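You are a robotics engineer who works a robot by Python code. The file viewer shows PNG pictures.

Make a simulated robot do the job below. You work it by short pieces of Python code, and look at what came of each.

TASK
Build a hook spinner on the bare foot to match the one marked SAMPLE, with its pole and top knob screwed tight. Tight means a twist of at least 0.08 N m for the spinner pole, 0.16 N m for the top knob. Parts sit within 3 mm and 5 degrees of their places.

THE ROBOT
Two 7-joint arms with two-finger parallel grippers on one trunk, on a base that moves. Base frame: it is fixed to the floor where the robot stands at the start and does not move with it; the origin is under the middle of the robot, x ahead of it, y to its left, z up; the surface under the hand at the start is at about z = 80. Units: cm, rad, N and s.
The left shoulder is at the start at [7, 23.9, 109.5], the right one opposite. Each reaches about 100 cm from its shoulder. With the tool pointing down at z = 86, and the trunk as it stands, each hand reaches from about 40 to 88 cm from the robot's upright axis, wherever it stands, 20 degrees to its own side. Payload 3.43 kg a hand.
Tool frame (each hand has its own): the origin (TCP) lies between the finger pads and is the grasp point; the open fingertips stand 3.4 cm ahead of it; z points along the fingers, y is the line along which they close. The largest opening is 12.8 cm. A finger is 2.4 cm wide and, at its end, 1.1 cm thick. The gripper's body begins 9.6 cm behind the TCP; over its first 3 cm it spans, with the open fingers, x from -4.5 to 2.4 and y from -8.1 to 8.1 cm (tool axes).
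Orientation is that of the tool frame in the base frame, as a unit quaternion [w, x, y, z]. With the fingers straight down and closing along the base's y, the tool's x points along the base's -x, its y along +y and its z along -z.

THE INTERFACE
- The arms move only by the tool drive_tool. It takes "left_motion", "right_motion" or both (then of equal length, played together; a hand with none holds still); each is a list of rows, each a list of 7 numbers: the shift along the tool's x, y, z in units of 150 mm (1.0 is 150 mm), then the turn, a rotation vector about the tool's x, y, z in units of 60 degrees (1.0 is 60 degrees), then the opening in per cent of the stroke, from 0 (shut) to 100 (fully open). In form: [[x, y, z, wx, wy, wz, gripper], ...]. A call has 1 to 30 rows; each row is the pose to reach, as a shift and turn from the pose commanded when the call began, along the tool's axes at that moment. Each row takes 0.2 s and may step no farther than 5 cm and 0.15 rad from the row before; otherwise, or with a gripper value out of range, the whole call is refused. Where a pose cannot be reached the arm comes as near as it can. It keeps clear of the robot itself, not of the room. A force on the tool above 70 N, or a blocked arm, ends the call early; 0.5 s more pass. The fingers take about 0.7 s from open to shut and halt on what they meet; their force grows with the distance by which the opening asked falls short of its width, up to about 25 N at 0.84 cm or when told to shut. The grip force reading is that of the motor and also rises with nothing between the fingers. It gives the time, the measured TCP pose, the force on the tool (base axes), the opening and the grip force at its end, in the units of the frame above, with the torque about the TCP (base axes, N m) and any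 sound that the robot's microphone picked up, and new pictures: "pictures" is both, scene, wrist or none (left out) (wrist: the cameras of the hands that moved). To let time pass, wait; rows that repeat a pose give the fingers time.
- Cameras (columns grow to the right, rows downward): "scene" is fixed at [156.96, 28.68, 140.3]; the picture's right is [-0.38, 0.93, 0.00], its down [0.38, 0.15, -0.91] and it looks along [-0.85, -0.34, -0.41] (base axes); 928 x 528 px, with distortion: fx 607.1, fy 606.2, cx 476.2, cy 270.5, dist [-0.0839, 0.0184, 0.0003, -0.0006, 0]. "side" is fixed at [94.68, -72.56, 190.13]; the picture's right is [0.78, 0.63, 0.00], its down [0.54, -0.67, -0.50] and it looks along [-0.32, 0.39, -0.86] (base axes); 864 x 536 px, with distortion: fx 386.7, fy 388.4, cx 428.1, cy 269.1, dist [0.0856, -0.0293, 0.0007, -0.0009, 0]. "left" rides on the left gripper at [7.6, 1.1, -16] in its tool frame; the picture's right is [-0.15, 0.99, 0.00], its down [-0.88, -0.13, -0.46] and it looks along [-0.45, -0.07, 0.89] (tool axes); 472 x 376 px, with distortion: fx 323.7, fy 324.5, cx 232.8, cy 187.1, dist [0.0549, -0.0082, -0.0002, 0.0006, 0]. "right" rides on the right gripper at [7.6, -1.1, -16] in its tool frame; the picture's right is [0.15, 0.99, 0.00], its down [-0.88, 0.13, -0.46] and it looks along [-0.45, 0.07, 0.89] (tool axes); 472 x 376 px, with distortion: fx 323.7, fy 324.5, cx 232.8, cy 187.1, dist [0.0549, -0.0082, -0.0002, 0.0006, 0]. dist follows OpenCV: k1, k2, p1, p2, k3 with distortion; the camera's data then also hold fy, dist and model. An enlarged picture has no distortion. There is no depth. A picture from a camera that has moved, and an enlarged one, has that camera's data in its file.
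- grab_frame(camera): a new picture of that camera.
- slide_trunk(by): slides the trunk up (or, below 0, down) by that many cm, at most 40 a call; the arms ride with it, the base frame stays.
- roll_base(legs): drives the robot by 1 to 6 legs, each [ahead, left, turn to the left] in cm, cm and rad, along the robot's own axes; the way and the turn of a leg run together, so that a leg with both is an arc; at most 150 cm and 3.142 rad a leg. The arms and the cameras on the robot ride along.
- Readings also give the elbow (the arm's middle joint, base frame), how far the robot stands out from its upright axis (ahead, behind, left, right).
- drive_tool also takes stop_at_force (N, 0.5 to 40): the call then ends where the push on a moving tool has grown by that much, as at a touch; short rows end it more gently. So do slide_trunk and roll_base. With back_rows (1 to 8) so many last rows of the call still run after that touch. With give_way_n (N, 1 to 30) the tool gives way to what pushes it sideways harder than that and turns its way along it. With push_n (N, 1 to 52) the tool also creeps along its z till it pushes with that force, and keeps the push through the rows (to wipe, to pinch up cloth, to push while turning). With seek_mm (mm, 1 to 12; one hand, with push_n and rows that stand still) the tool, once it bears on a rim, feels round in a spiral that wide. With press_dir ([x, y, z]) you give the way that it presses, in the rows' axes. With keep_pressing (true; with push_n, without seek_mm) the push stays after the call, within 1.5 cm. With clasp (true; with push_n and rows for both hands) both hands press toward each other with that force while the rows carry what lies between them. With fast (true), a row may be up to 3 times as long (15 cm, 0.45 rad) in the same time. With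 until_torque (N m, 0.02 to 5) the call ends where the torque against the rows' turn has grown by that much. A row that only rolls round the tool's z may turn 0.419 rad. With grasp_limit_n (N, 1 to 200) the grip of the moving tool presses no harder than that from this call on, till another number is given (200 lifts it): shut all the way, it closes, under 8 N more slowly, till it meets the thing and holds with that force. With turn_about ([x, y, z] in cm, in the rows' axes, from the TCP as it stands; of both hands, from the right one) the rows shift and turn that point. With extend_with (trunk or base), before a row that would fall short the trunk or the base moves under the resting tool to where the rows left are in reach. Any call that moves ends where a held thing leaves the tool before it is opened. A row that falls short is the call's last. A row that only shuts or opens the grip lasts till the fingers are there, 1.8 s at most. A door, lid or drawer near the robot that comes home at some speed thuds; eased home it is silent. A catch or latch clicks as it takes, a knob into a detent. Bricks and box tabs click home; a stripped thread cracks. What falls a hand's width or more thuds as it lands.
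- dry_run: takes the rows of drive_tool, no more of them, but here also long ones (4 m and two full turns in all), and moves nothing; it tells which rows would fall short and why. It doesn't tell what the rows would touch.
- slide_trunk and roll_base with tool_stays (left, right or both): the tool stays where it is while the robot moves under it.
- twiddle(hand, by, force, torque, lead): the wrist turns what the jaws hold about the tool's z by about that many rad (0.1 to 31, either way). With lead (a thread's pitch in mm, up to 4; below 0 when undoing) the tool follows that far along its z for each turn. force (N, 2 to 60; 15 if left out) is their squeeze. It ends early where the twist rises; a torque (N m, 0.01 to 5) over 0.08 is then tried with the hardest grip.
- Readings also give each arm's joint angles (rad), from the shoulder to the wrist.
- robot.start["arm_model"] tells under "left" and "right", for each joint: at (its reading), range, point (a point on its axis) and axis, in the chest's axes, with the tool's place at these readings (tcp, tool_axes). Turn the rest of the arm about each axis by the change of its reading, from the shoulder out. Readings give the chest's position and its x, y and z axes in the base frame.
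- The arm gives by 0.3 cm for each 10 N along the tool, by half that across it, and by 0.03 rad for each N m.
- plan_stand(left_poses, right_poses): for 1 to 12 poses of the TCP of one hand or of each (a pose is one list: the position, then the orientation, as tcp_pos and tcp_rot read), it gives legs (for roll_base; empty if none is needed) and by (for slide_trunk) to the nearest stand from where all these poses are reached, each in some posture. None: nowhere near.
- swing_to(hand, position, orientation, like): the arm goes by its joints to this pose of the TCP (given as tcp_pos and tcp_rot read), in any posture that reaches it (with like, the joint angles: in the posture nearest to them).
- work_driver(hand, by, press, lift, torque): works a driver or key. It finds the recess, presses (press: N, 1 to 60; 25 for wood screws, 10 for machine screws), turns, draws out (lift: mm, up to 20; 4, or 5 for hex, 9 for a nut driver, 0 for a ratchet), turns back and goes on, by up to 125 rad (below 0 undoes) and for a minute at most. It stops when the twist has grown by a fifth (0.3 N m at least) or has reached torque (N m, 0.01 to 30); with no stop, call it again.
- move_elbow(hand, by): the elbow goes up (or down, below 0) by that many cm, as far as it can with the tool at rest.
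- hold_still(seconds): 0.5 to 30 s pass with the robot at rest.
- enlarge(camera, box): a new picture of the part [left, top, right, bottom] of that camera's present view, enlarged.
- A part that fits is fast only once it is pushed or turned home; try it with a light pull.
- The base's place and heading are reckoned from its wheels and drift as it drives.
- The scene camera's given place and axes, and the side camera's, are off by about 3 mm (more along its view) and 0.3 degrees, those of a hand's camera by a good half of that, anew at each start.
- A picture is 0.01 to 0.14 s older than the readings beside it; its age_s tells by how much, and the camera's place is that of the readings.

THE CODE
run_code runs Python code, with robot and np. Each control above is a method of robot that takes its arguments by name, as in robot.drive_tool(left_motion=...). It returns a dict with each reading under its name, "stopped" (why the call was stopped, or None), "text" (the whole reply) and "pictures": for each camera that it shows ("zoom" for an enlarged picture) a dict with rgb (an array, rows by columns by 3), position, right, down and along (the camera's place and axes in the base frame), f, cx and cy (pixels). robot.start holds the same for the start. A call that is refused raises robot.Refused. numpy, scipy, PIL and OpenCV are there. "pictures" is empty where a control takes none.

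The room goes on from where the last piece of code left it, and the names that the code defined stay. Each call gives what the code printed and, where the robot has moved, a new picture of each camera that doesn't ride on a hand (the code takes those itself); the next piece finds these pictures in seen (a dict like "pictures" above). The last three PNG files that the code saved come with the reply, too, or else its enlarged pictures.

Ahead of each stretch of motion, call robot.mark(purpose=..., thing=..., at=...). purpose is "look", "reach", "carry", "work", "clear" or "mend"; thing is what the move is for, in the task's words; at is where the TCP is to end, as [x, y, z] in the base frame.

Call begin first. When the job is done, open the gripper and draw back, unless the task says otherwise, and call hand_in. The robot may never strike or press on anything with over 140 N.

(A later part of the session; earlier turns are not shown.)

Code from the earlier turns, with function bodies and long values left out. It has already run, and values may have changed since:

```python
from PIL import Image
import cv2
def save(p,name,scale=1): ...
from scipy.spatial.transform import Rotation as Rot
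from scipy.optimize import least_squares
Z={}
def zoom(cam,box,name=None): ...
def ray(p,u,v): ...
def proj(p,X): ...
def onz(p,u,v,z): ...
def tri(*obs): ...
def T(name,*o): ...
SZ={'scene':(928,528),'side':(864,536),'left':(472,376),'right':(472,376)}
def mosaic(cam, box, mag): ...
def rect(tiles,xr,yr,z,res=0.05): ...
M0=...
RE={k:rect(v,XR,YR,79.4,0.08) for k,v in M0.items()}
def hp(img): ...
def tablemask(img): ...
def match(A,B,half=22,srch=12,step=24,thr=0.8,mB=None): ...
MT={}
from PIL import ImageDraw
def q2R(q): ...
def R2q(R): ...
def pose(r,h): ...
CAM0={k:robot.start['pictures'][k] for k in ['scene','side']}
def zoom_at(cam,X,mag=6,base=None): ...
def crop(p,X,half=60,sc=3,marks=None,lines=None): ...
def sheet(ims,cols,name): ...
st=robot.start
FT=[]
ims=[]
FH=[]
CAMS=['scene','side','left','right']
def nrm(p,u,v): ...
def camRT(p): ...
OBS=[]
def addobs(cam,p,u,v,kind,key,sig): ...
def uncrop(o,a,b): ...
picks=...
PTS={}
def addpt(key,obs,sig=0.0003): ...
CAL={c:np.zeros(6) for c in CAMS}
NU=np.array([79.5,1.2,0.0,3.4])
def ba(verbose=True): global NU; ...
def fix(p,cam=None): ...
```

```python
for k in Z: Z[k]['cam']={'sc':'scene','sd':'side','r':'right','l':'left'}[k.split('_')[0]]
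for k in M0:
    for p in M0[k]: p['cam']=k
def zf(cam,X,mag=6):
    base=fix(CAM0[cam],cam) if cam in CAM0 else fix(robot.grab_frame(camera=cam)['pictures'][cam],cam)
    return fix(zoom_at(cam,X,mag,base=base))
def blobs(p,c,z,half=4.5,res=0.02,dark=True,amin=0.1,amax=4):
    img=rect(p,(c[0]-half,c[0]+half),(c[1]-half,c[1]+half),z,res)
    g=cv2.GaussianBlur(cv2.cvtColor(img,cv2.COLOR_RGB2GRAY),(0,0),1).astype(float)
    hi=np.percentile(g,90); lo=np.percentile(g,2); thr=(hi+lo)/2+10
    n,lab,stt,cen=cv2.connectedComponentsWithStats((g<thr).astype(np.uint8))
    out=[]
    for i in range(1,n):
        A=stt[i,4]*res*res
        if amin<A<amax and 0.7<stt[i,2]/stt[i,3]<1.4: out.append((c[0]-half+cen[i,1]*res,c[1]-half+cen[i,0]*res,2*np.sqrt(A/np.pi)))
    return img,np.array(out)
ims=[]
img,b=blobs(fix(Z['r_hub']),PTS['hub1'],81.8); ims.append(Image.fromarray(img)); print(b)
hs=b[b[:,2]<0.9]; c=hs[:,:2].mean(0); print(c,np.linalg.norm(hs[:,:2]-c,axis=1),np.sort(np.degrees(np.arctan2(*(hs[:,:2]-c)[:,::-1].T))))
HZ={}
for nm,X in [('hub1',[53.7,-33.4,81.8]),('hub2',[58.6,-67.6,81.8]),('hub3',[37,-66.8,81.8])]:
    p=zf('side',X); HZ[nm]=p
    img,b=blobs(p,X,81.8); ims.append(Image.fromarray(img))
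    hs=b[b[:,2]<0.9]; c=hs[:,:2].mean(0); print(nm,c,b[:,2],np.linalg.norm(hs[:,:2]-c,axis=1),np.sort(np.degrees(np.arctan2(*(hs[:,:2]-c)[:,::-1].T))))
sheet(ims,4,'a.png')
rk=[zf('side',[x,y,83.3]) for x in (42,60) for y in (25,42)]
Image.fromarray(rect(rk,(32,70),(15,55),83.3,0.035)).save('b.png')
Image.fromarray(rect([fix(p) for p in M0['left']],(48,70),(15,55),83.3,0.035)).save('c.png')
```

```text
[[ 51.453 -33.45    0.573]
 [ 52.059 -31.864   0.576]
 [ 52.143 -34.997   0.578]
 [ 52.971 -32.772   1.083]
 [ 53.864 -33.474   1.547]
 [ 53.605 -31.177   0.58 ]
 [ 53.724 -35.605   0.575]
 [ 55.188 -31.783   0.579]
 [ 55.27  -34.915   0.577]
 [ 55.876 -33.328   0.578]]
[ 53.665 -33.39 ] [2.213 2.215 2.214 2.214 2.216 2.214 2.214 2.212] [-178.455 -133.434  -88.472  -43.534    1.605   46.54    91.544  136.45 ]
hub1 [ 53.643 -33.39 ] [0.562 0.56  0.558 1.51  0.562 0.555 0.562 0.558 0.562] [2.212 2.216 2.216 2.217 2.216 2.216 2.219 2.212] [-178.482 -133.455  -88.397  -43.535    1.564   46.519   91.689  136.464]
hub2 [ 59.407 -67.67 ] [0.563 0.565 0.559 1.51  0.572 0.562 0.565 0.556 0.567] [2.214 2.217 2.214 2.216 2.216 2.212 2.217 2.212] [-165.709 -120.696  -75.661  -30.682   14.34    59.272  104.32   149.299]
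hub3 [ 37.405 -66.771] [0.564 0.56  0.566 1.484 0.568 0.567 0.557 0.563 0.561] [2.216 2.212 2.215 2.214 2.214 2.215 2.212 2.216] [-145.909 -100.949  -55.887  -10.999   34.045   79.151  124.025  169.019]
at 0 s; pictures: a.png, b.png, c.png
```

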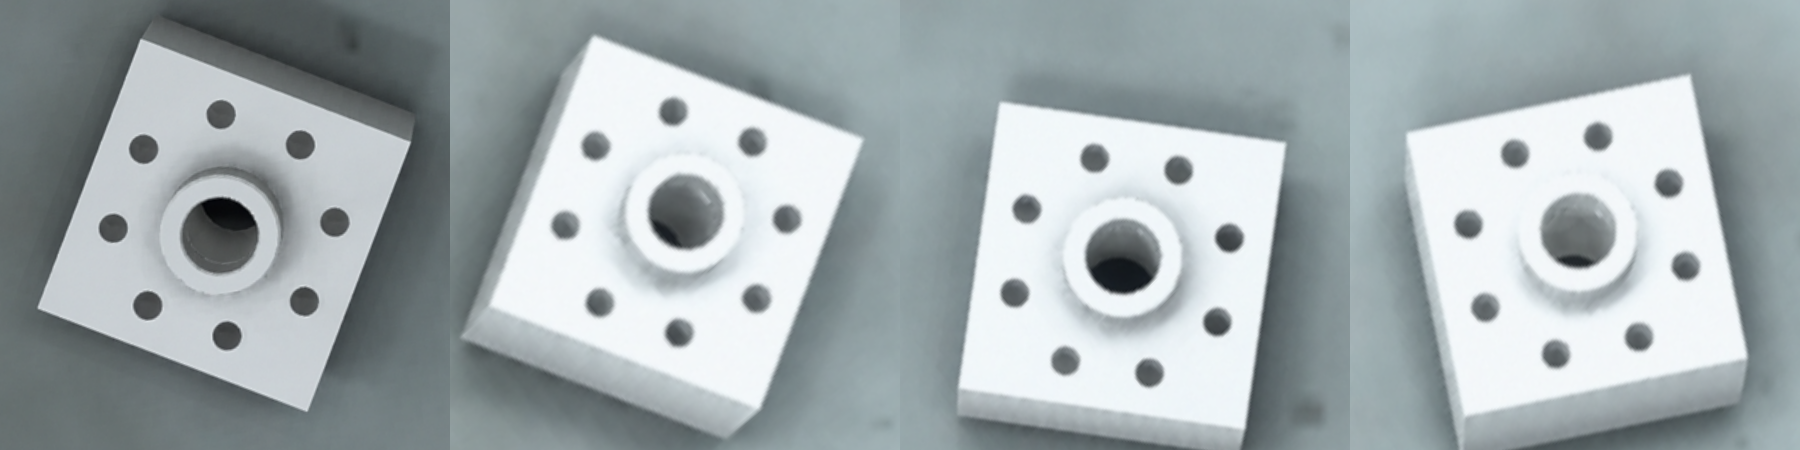

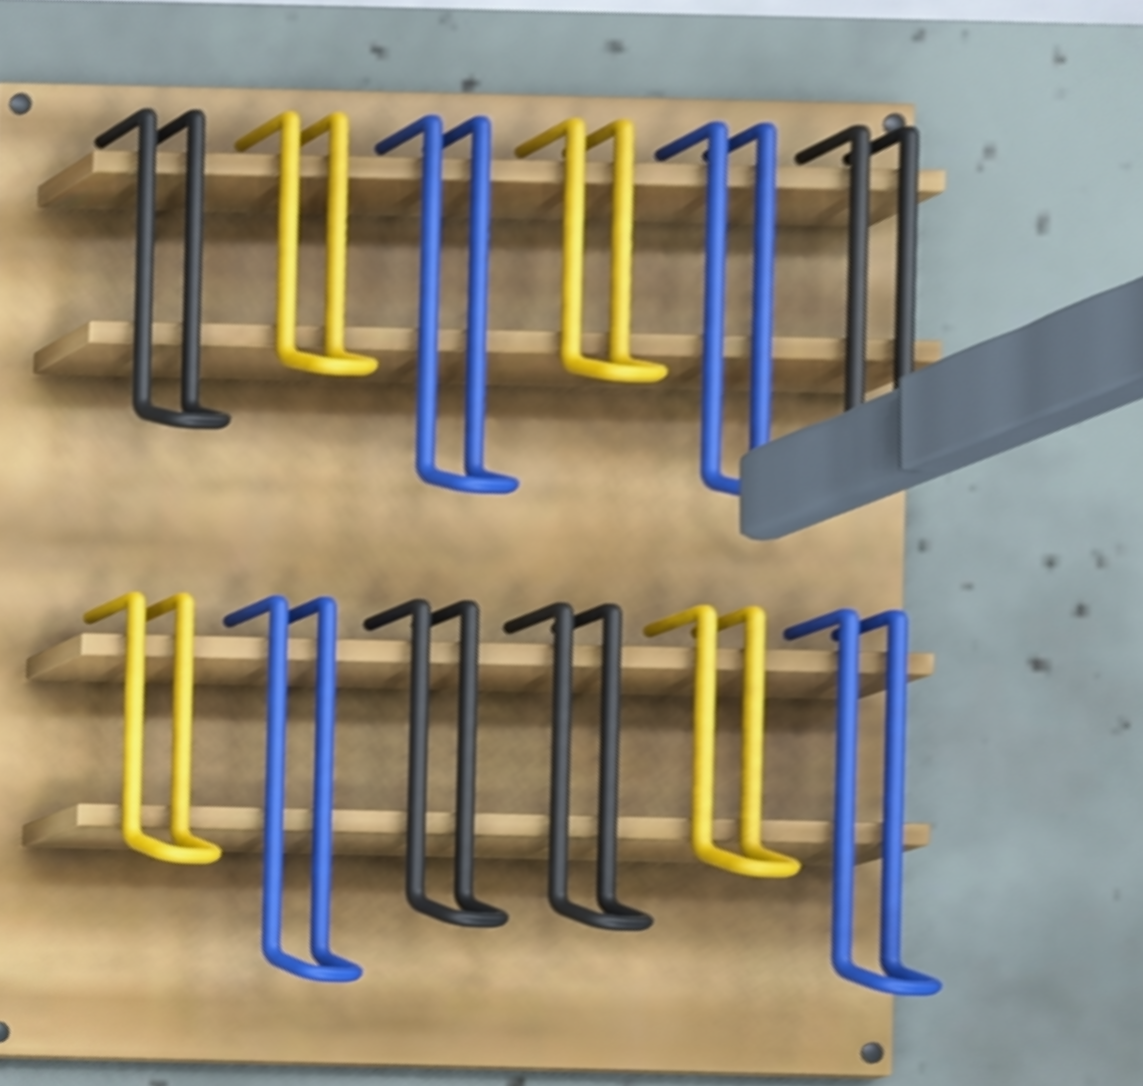

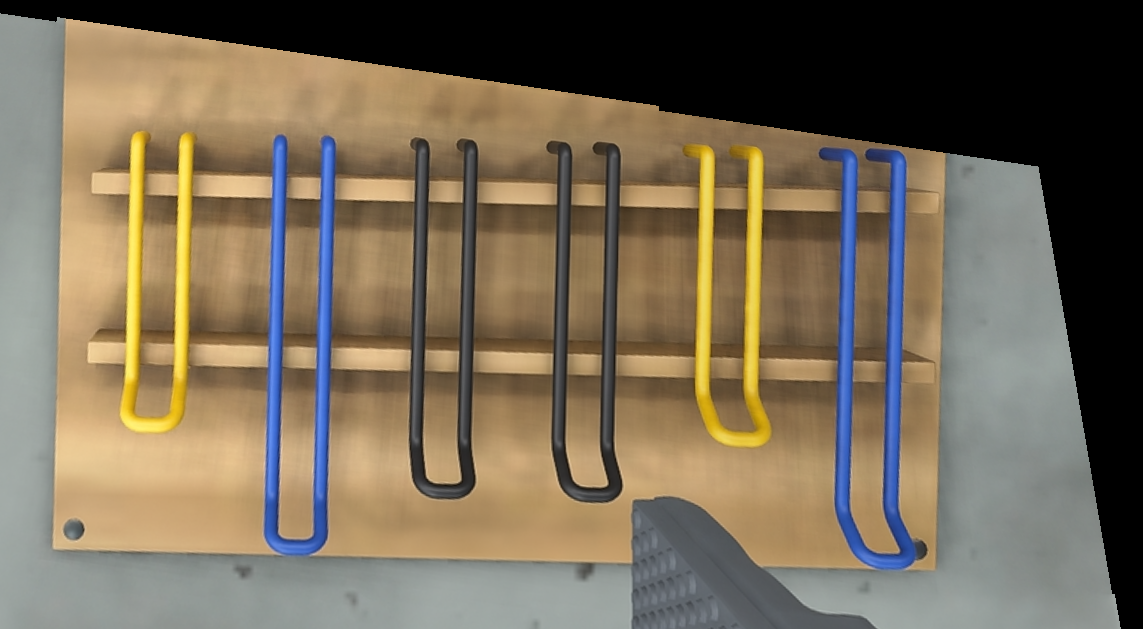

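```python
HK=dict(Lp=1.6,w=0.85,dx=1.2,dz=1.6,r=0.225)
HL={'Y':8.4,'K':10.4,'B':12.4}
def hookline(L,P=HK,n=True):
    # hook frame: origin at the pins' bend on the centre line, x along hook, z up
    segs=[]
    for s in (-1,1):
        y=s*P['w']
        segs+= [((0,y,-P['Lp']),(0,y,0),'pin'),((0,y,0),(L,y,0),'leg'),((L,y,0),(L+P['dx'],y,P['dz']),'up')]
    segs.append(((L+P['dx'],-P['w'],P['dz']),(L+P['dx'],P['w'],P['dz']),'bar'))
    return [(np.array(a,float),np.array(b,float),k) for a,b,k in segs]
def colmask(rgb,col):
    f=np.asarray(rgb).astype(np.float32); r,g,b=f[...,0],f[...,1],f[...,2]; s=r+g+b+1
    if col=='B': return np.clip(((b-r)/s-0.08)/0.14,0,1)
    if col=='Y': return np.clip(((g-b)/s-0.17)/0.08,0,1)
    if col=='K': return np.clip((0.10-(r-b)/s)/0.08,0,1)*np.clip((400-s)/80,0,1)
def overlay(p,lines,sc=1,color=(255,0,255),marks=None):
    im=Image.fromarray(np.asarray(p['rgb']).astype(np.uint8))
    if sc!=1: im=im.resize((im.width*sc,im.height*sc),Image.BICUBIC)
    d=ImageDraw.Draw(im)
    for L in lines: d.line([tuple(x) for x in (proj(p,L)+0.5)*sc-0.5],fill=color)
    if marks is not None:
        for a,b in (proj(p,marks)+0.5)*sc-0.5: d.line([a-4,b,a+4,b],fill=(255,0,0)); d.line([a,b-4,a,b+4],fill=(255,0,0))
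    return im
def Rz(a): return Rot.from_euler('z',a).as_matrix()
def wire_obs(p,mask,segs,Rm,t,rad=0.225,ds=0.4,trim=0.6,kinds=None,win=0.62):
    out=[]
    h,w=mask.shape
    for si,(a,b,k) in enumerate(segs):
        if kinds and k not in kinds: continue
        Ln=np.linalg.norm(b-a); tr=min(trim,Ln*0.36)
        for s in np.linspace(tr/Ln,1-tr/Ln,max(2,int(Ln/ds))):
            X=t+Rm@(a+s*(b-a)); uv=proj(p,[X,X+Rm@(b-a)/Ln*0.1]); d=uv[1]-uv[0]
            sc=p['f']/((X-p['position'])@p['along'])
            if np.linalg.norm(d)<0.035*sc: continue
            d/=np.linalg.norm(d); n=np.array([-d[1],d[0]]); q=np.linspace(-win,win,81)*sc
            P=uv[0]+q[:,None]*n
            if P.min()<1 or P[:,0].max()>w-2 or P[:,1].max()>h-2: continue
            m=cv2.remap(mask,P[:,0].astype(np.float32)[None],P[:,1].astype(np.float32)[None],cv2.INTER_LINEAR)[0]
            if m[:3].mean()>0.3 or m[-3:].mean()>0.3: continue
            wd=m.sum()*(q[1]-q[0])/sc
            if not 0.36<wd<0.58: continue
            c=(m*q).sum()/m.sum()
            out.append((si,s,uv[0]+c*n,n,sc,wd))
    return out
ycs=[21.0+5*i for i in range(6)]
rackinit=[('K',36.1,21.0),('Y',36.2,26.0),('B',36.3,31.0),('Y',36.4,36.0),('B',36.5,41.0),('K',36.6,46.0),('Y',52.85,20.65),('B',52.95,25.65),('K',53.05,30.65),('K',53.15,35.65),('Y',53.25,40.65),('B',53.35,45.65)]
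RK=[np.array([x,y,83.3,np.radians(-1.2)]) for c,x,y in rackinit]; RC=[c for c,x,y in rackinit]
views=rk+[zf('scene',[x,y,83.3]) for x in (42,59) for y in (24,42)]+[zf('left',[57,y,83.3],3) for y in (23,33,43)]
masks=[{c:colmask(p['rgb'],c) for c in 'YKB'} for p in views]
for it in range(4):
    O=[(i,j,o) for i in range(12) for j,p in enumerate(views) for o in wire_obs(p,masks[j][RC[i]],hookline(HL[RC[i]]),Rz(RK[i][3]),RK[i][:3])]
    def f(x):
        P=dict(HK,w=x[48],dx=x[49],dz=x[50]); Ls=dict(zip('YKB',x[51:54])); S={c:hookline(Ls[c],P) for c in 'YKB'}
        Rr=[Rz(x[4*i+3]) for i in range(12)]
        X=np.array([x[4*i:4*i+3]+Rr[i]@(S[RC[i]][o[0]][0]*(1-o[1])+S[RC[i]][o[0]][1]*o[1]) for i,j,o in O])
        r=np.zeros(len(O)); J=np.array([j for i,j,o in O]); UV=np.array([o[2] for i,j,o in O]); N=np.array([o[3] for i,j,o in O]); SC=np.array([o[4] for i,j,o in O])
        for j,p in enumerate(views):
            m=J==j
            if m.any(): r[m]=((proj(p,X[m])-UV[m])*N[m]).sum(1)/SC[m]
        return np.r_[r/0.03,(x-x0)/0.3]
    x0=np.r_[np.concatenate(RK),HK['w'],HK['dx'],HK['dz'],HL['Y'],HL['K'],HL['B']]
    s=least_squares(f,x0,loss='soft_l1'); x=s.x
    RK=[x[4*i:4*i+4] for i in range(12)]; HK.update(w=x[48],dx=x[49],dz=x[50]); HL.update(zip('YKB',x[51:54]))
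    print(len(O),np.sqrt((s.fun[:len(O)]**2).mean())*0.03,HK,HL,np.median([o[5] for i,j,o in O]))
for c,k in zip(RC,RK): print(c,k[:3],np.degrees(k[3]).round(2))
lines=[np.array([k[:3]+Rz(k[3])@a,k[:3]+Rz(k[3])@b]) for c,k in zip(RC,RK) for a,b,_ in hookline(HL[c])]
overlay(views[2],lines,2).save('a.png'); sheet([overlay(views[j],lines,2) for j in (8,10)],2,'b.png'); overlay(views[6],lines).save('c.png')
```

```text
4105 0.024145736724155493 {'Lp': 1.6, 'w': np.float64(0.8493466117729908), 'dx': np.float64(0.9767240725788382), 'dz': np.float64(1.65206904954708), 'r': 0.225} {'Y': np.float64(8.575447845397152), 'K': np.float64(9.763581865605621), 'B': np.float64(12.526205629569644)} 0.47362748622894396
4012 0.024157882786365503 {'Lp': 1.6, 'w': np.float64(0.8493069229594941), 'dx': np.float64(0.9448980355043801), 'dz': np.float64(1.6498847181228666), 'r': 0.225} {'Y': np.float64(8.59754668679173), 'K': np.float64(8.369061239452396), 'B': np.float64(12.54646420305382)} 0.4746502494812004
3792 0.025057706726981367 {'Lp': 1.6, 'w': np.float64(0.8493341027905654), 'dx': np.float64(0.9442695820688415), 'dz': np.float64(1.6521447737666668), 'r': 0.225} {'Y': np.float64(8.600686825372934), 'K': np.float64(6.9731712200955585), 'B': np.float64(12.547862634589515)} 0.47836785125732206
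3620 0.02571747065614147 {'Lp': 1.6, 'w': np.float64(0.8492286921871536), 'dx': np.float64(0.9363751162414232), 'dz': np.float64(1.6503684472187883), 'r': 0.225} {'Y': np.float64(8.604745727100493), 'K': np.float64(5.493016252917617), 'B': np.float64(12.5515172825604)} 0.4804787139892568
K [41.017 20.931 83.296] -1.5
Y [36.03  26.024 83.217] -1.36
B [36.157 31.03  83.28 ] -1.4
Y [36.246 36.039 83.209] -1.63
B [36.372 41.01  83.283] -1.41
K [41.668 45.884 83.318] -1.77
Y [52.861 20.652 83.204] -1.38
B [52.979 25.637 83.27 ] -1.33
K [58.234 30.503 83.293] -1.39
K [58.355 35.492 83.298] -1.36
Y [53.326 40.631 83.187] -1.28
B [53.452 45.597 83.286] -1.35
at 0 s; pictures: a.png, b.png, c.png
```

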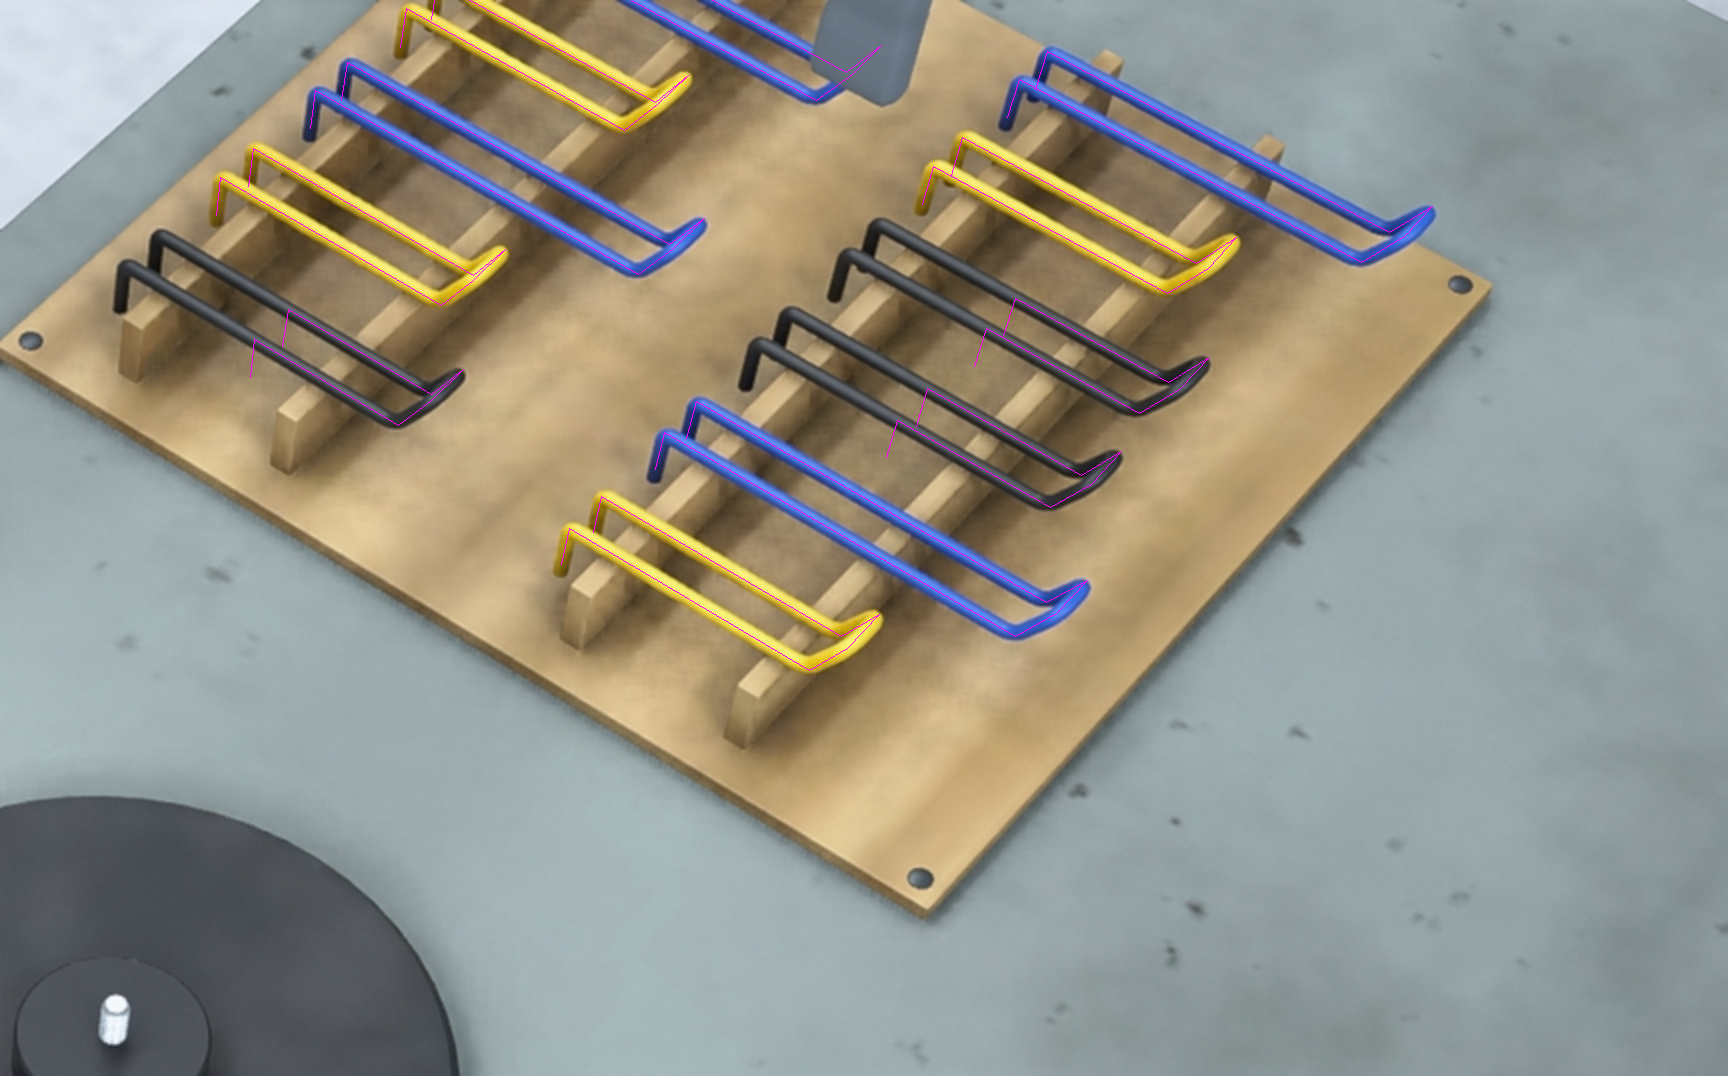

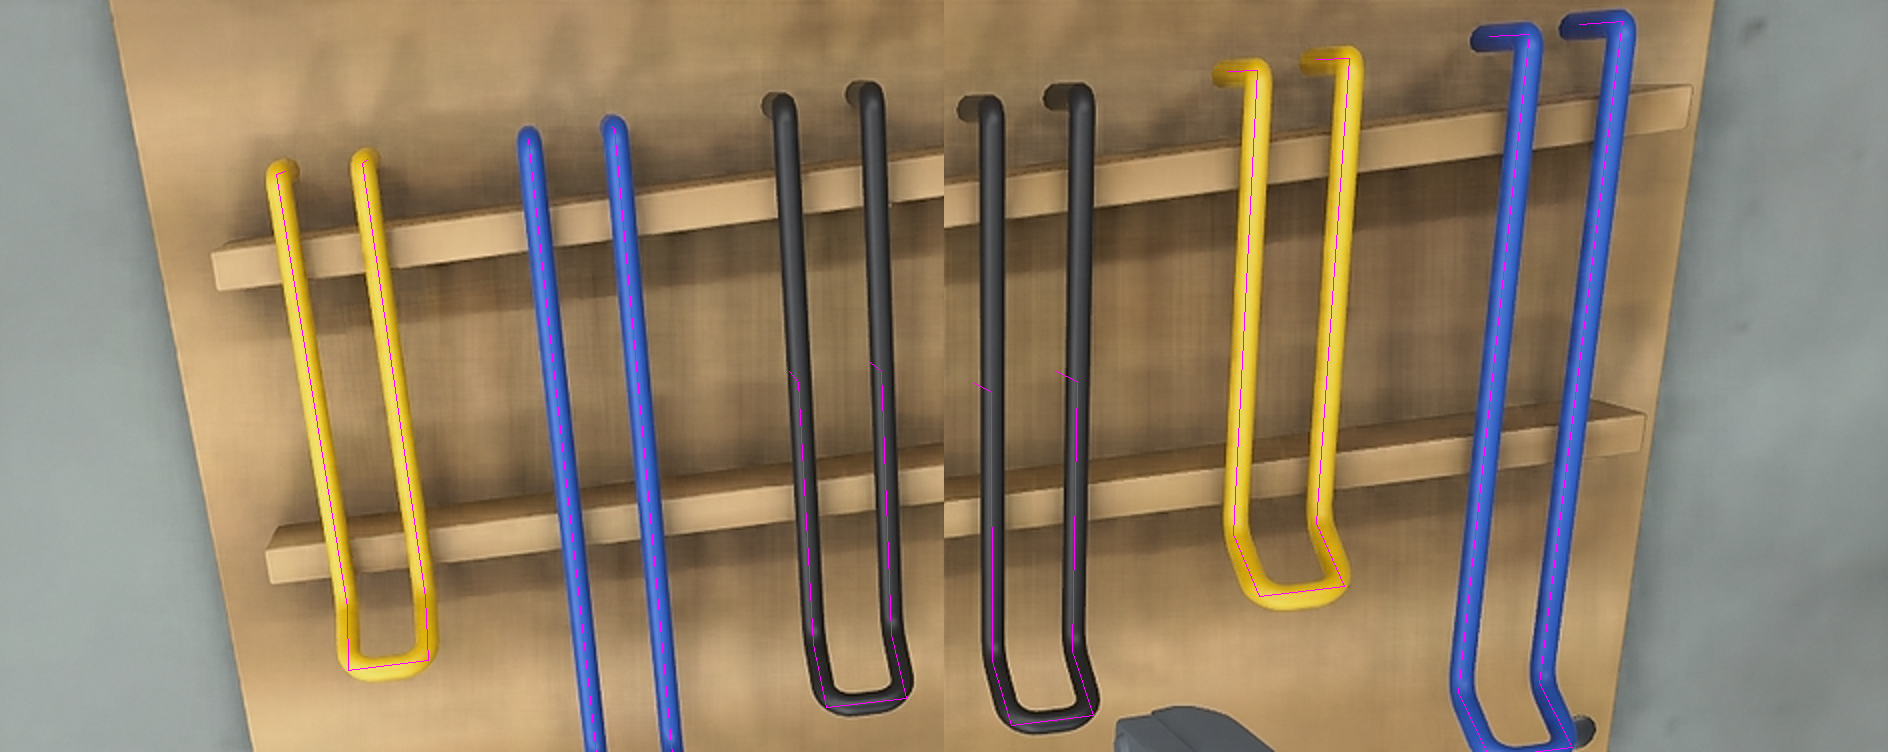

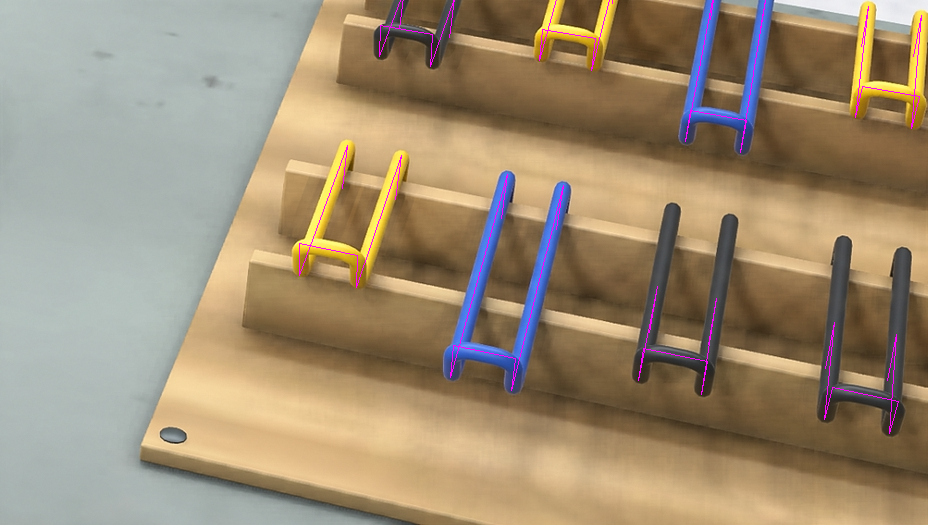

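```python
HL.update(Y=8.56,K=10.56,B=12.56); HK.update(Lp=2.0,w=0.85,dx=0.95,dz=1.65)
ya=np.radians(-1.36)
RK=[np.r_[np.array([35.92,21.03,83.27])+Rz(ya)@[16.95*(i//6),5*(i%6),0],ya] for i in range(12)]
for c,k in zip(RC,RK): print(c,k[:3])
def T2(name,*o):
    X,res=tri(*[(fix(p),u,v) for p,u,v in o]); print(name,X,res); return X
T2('stud base',(Z['sc_foot'],448,191),(Z['sd_foot'],422,217))
T2('pole shoulder',(Z['sc_poletop'],408,111),(Z['sd_pole'],287,52))
T2('holder top',(Z['sc_polebot'],452,158),(Z['sd_pole'],385,246))
T2('holder screw',(Z['sc_polebot'],550,225),(Z['sd_pole'],401,213))
T2('knob top',(Z['sc_parts'],698,248),(Z['sd_parts'],550,84))
T2('knob fl',(Z['sc_parts'],707,314),(Z['sd_parts'],550,95))
T2('spA fl',(Z['sc_parts'],539,226),(Z['sd_parts'],373,223))
SK=T2('sample knob top',(Z['sc_s_top'],458,138),(Z['sd_sample'],441,161))
T2('sample knob fl',(Z['sc_s_top'],468,232),(Z['sd_sample'],433,185))
T2('sample fl3',(Z['sc_s_mid'],445,195),(Z['sd_sample'],409,253))
T2('sample fl2',(Z['sc_s_bot'],421,139),(Z['sd_sample'],388,309))
T2('sample fl1',(Z['sc_s_bot'],445,343),(Z['sd_sample'],369,360))
# sample hooks: fit yaw and height per tier
sv=[zf('side',[81.5,-30,98],5),fix(Z['sc_s_top']),fix(Z['sc_s_mid']),fix(Z['sc_s_bot'])]
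def fit_hook(views,col,t,Rm,free=(1,1,1,1,1,1),its=3,sig=(.5,.5,.5,.1,.1,.1),maskf=colmask,kinds=None,ms=None):
    segs=hookline(HL[col]); ms=ms or [maskf(p['rgb'],col) for p in views]; t0=np.array(t,float); R0_=Rm; x=np.zeros(6); sg=np.array(sig)*np.where(free,1,1e-4)
    for it in range(its):
        Rm=R0_@Rot.from_rotvec(x[3:]).as_matrix(); t=t0+R0_@x[:3]
        O=[wire_obs(p,m,segs,Rm,t,kinds=kinds) for p,m in zip(views,ms)]
        def f(x):
            Rm=R0_@Rot.from_rotvec(x[3:]).as_matrix(); t=t0+R0_@x[:3]; r=[]
            for p,o in zip(views,O):
                if not o: continue
                X=np.array([segs[a[0]][0]*(1-a[1])+segs[a[0]][1]*a[1] for a in o])@Rm.T+t
                r.append(((proj(p,X)-np.array([a[2] for a in o]))*np.array([a[3] for a in o])).sum(1)/np.array([a[4] for a in o])/0.03)
            return np.r_[np.concatenate(r) if r else [],x/sg]
        s=least_squares(f,x,loss='soft_l1',x_scale=sg); x=s.x
    return t0+R0_@x[:3],R0_@Rot.from_rotvec(x[3:]).as_matrix(),[len(o) for o in O],float(np.sqrt((s.fun[:-6]**2).mean())*0.03) if len(s.fun)>6 else None
def hooklines(col,t,Rm): return [np.array([t+Rm@a,t+Rm@b]) for a,b,_ in hookline(HL[col])]
lines=[]
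for col,z,a0 in [('B',91.2,-1.4),('Y',107.6,50)]:
    for k in range(4):
        Rm=Rz(np.radians(a0+90*k)); t=np.r_[SK[:2],z]+Rm@[2.047,0,0]
        t,Rm,n,e=fit_hook(sv,col,t,Rm); print(col,t,t-Rm@[2.047,0,0],Rot.from_matrix(Rm).as_euler('ZYX',degrees=True),n,e); lines+=hooklines(col,t,Rm)
for k in range(4):
    Rm=Rz(np.radians(24.3+90*k)); lines+=hooklines('K',np.r_[SK[:2],99.4]+Rm@[2.047,0,0],Rm)
overlay(sv[0],lines,2).save('a.png'); overlay(sv[2],lines,2).save('b.png')
p=zf('left',[53.5,45.6,82.3],6); overlay(p,hooklines('B',RK[11][:3],Rz(ya)),3).save('c.png')
```

```text
K [35.92 21.03 83.27]
Y [36.039 26.029 83.27 ]
B [36.157 31.027 83.27 ]
Y [36.276 36.026 83.27 ]
B [36.395 41.024 83.27 ]
K [36.513 46.023 83.27 ]
Y [52.865 20.628 83.27 ]
B [52.984 25.626 83.27 ]
K [53.103 30.625 83.27 ]
K [53.221 35.623 83.27 ]
Y [53.34  40.622 83.27 ]
B [53.459 45.621 83.27 ]
stud base [53.323 -3.823 82.967] [0.06 0.06]
pole shoulder [ 41.131 -51.468 105.264] [0.02 0.02]
holder top [ 41.207 -51.413  84.474] [0. 0.]
holder screw [ 38.559 -48.668  80.835] [0.01 0.01]
knob top [ 77.722 -51.169  83.163] [0.07 0.07]
knob fl [ 77.733 -51.148  80.341] [0.03 0.03]
spA fl [ 74.596 -62.403  80.306] [0.02 0.02]
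sample knob top [ 82.57  -28.514 110.748] [0.02 0.02]
sample knob fl [ 82.615 -28.478 107.995] [0.01 0.01]
sample fl3 [ 82.661 -28.477  99.676] [0.03 0.03]
sample fl2 [ 82.66  -28.45   91.497] [0. 0.]
sample fl1 [ 82.643 -28.504  83.339] [0.05 0.05]
B [ 84.656 -28.556  90.872] [ 82.61  -28.511  90.87 ] [-1.257 -0.079  0.095] [28, 0, 16, 63] 0.016147858896371426
B [ 82.727 -26.378  90.928] [ 82.688 -28.425  90.934] [88.907  0.162 -0.336] [20, 0, 54, 64] 0.016048278558736445
B [ 80.544 -28.49   90.84 ] [ 82.59 -28.55  90.83] [178.321  -0.291  -0.117] [30, 0, 63, 42] 0.017185671493928394
B [ 82.579 -30.593  90.887] [ 82.636 -28.547  90.89 ] [-91.596   0.079   0.116] [20, 0, 67, 66] 0.03858280602904578
Y [ 83.74  -26.161 105.911] [ 82.326 -27.622 105.67 ] [45.947 -6.753  4.963] [12, 4, 3, 0] 0.007896726012766997
Y [ 81.446 -27.462 107.22 ] [ 82.945 -28.851 107.338] [137.181   3.294  -0.317] [14, 6, 3, 0] 0.05557107428799943
Y [ 81.332 -30.063 107.409] [ 82.699 -28.54  107.444] [-131.917    0.967    0.365] [24, 12, 0, 0] 0.015270179948354314
Y [ 83.842 -29.758 107.739] [ 82.265 -28.483 108.02 ] [-38.955   7.878  -1.048] [41, 5, 4, 0] 0.028412717294107225
at 0 s; pictures: a.png, b.png, c.png
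```

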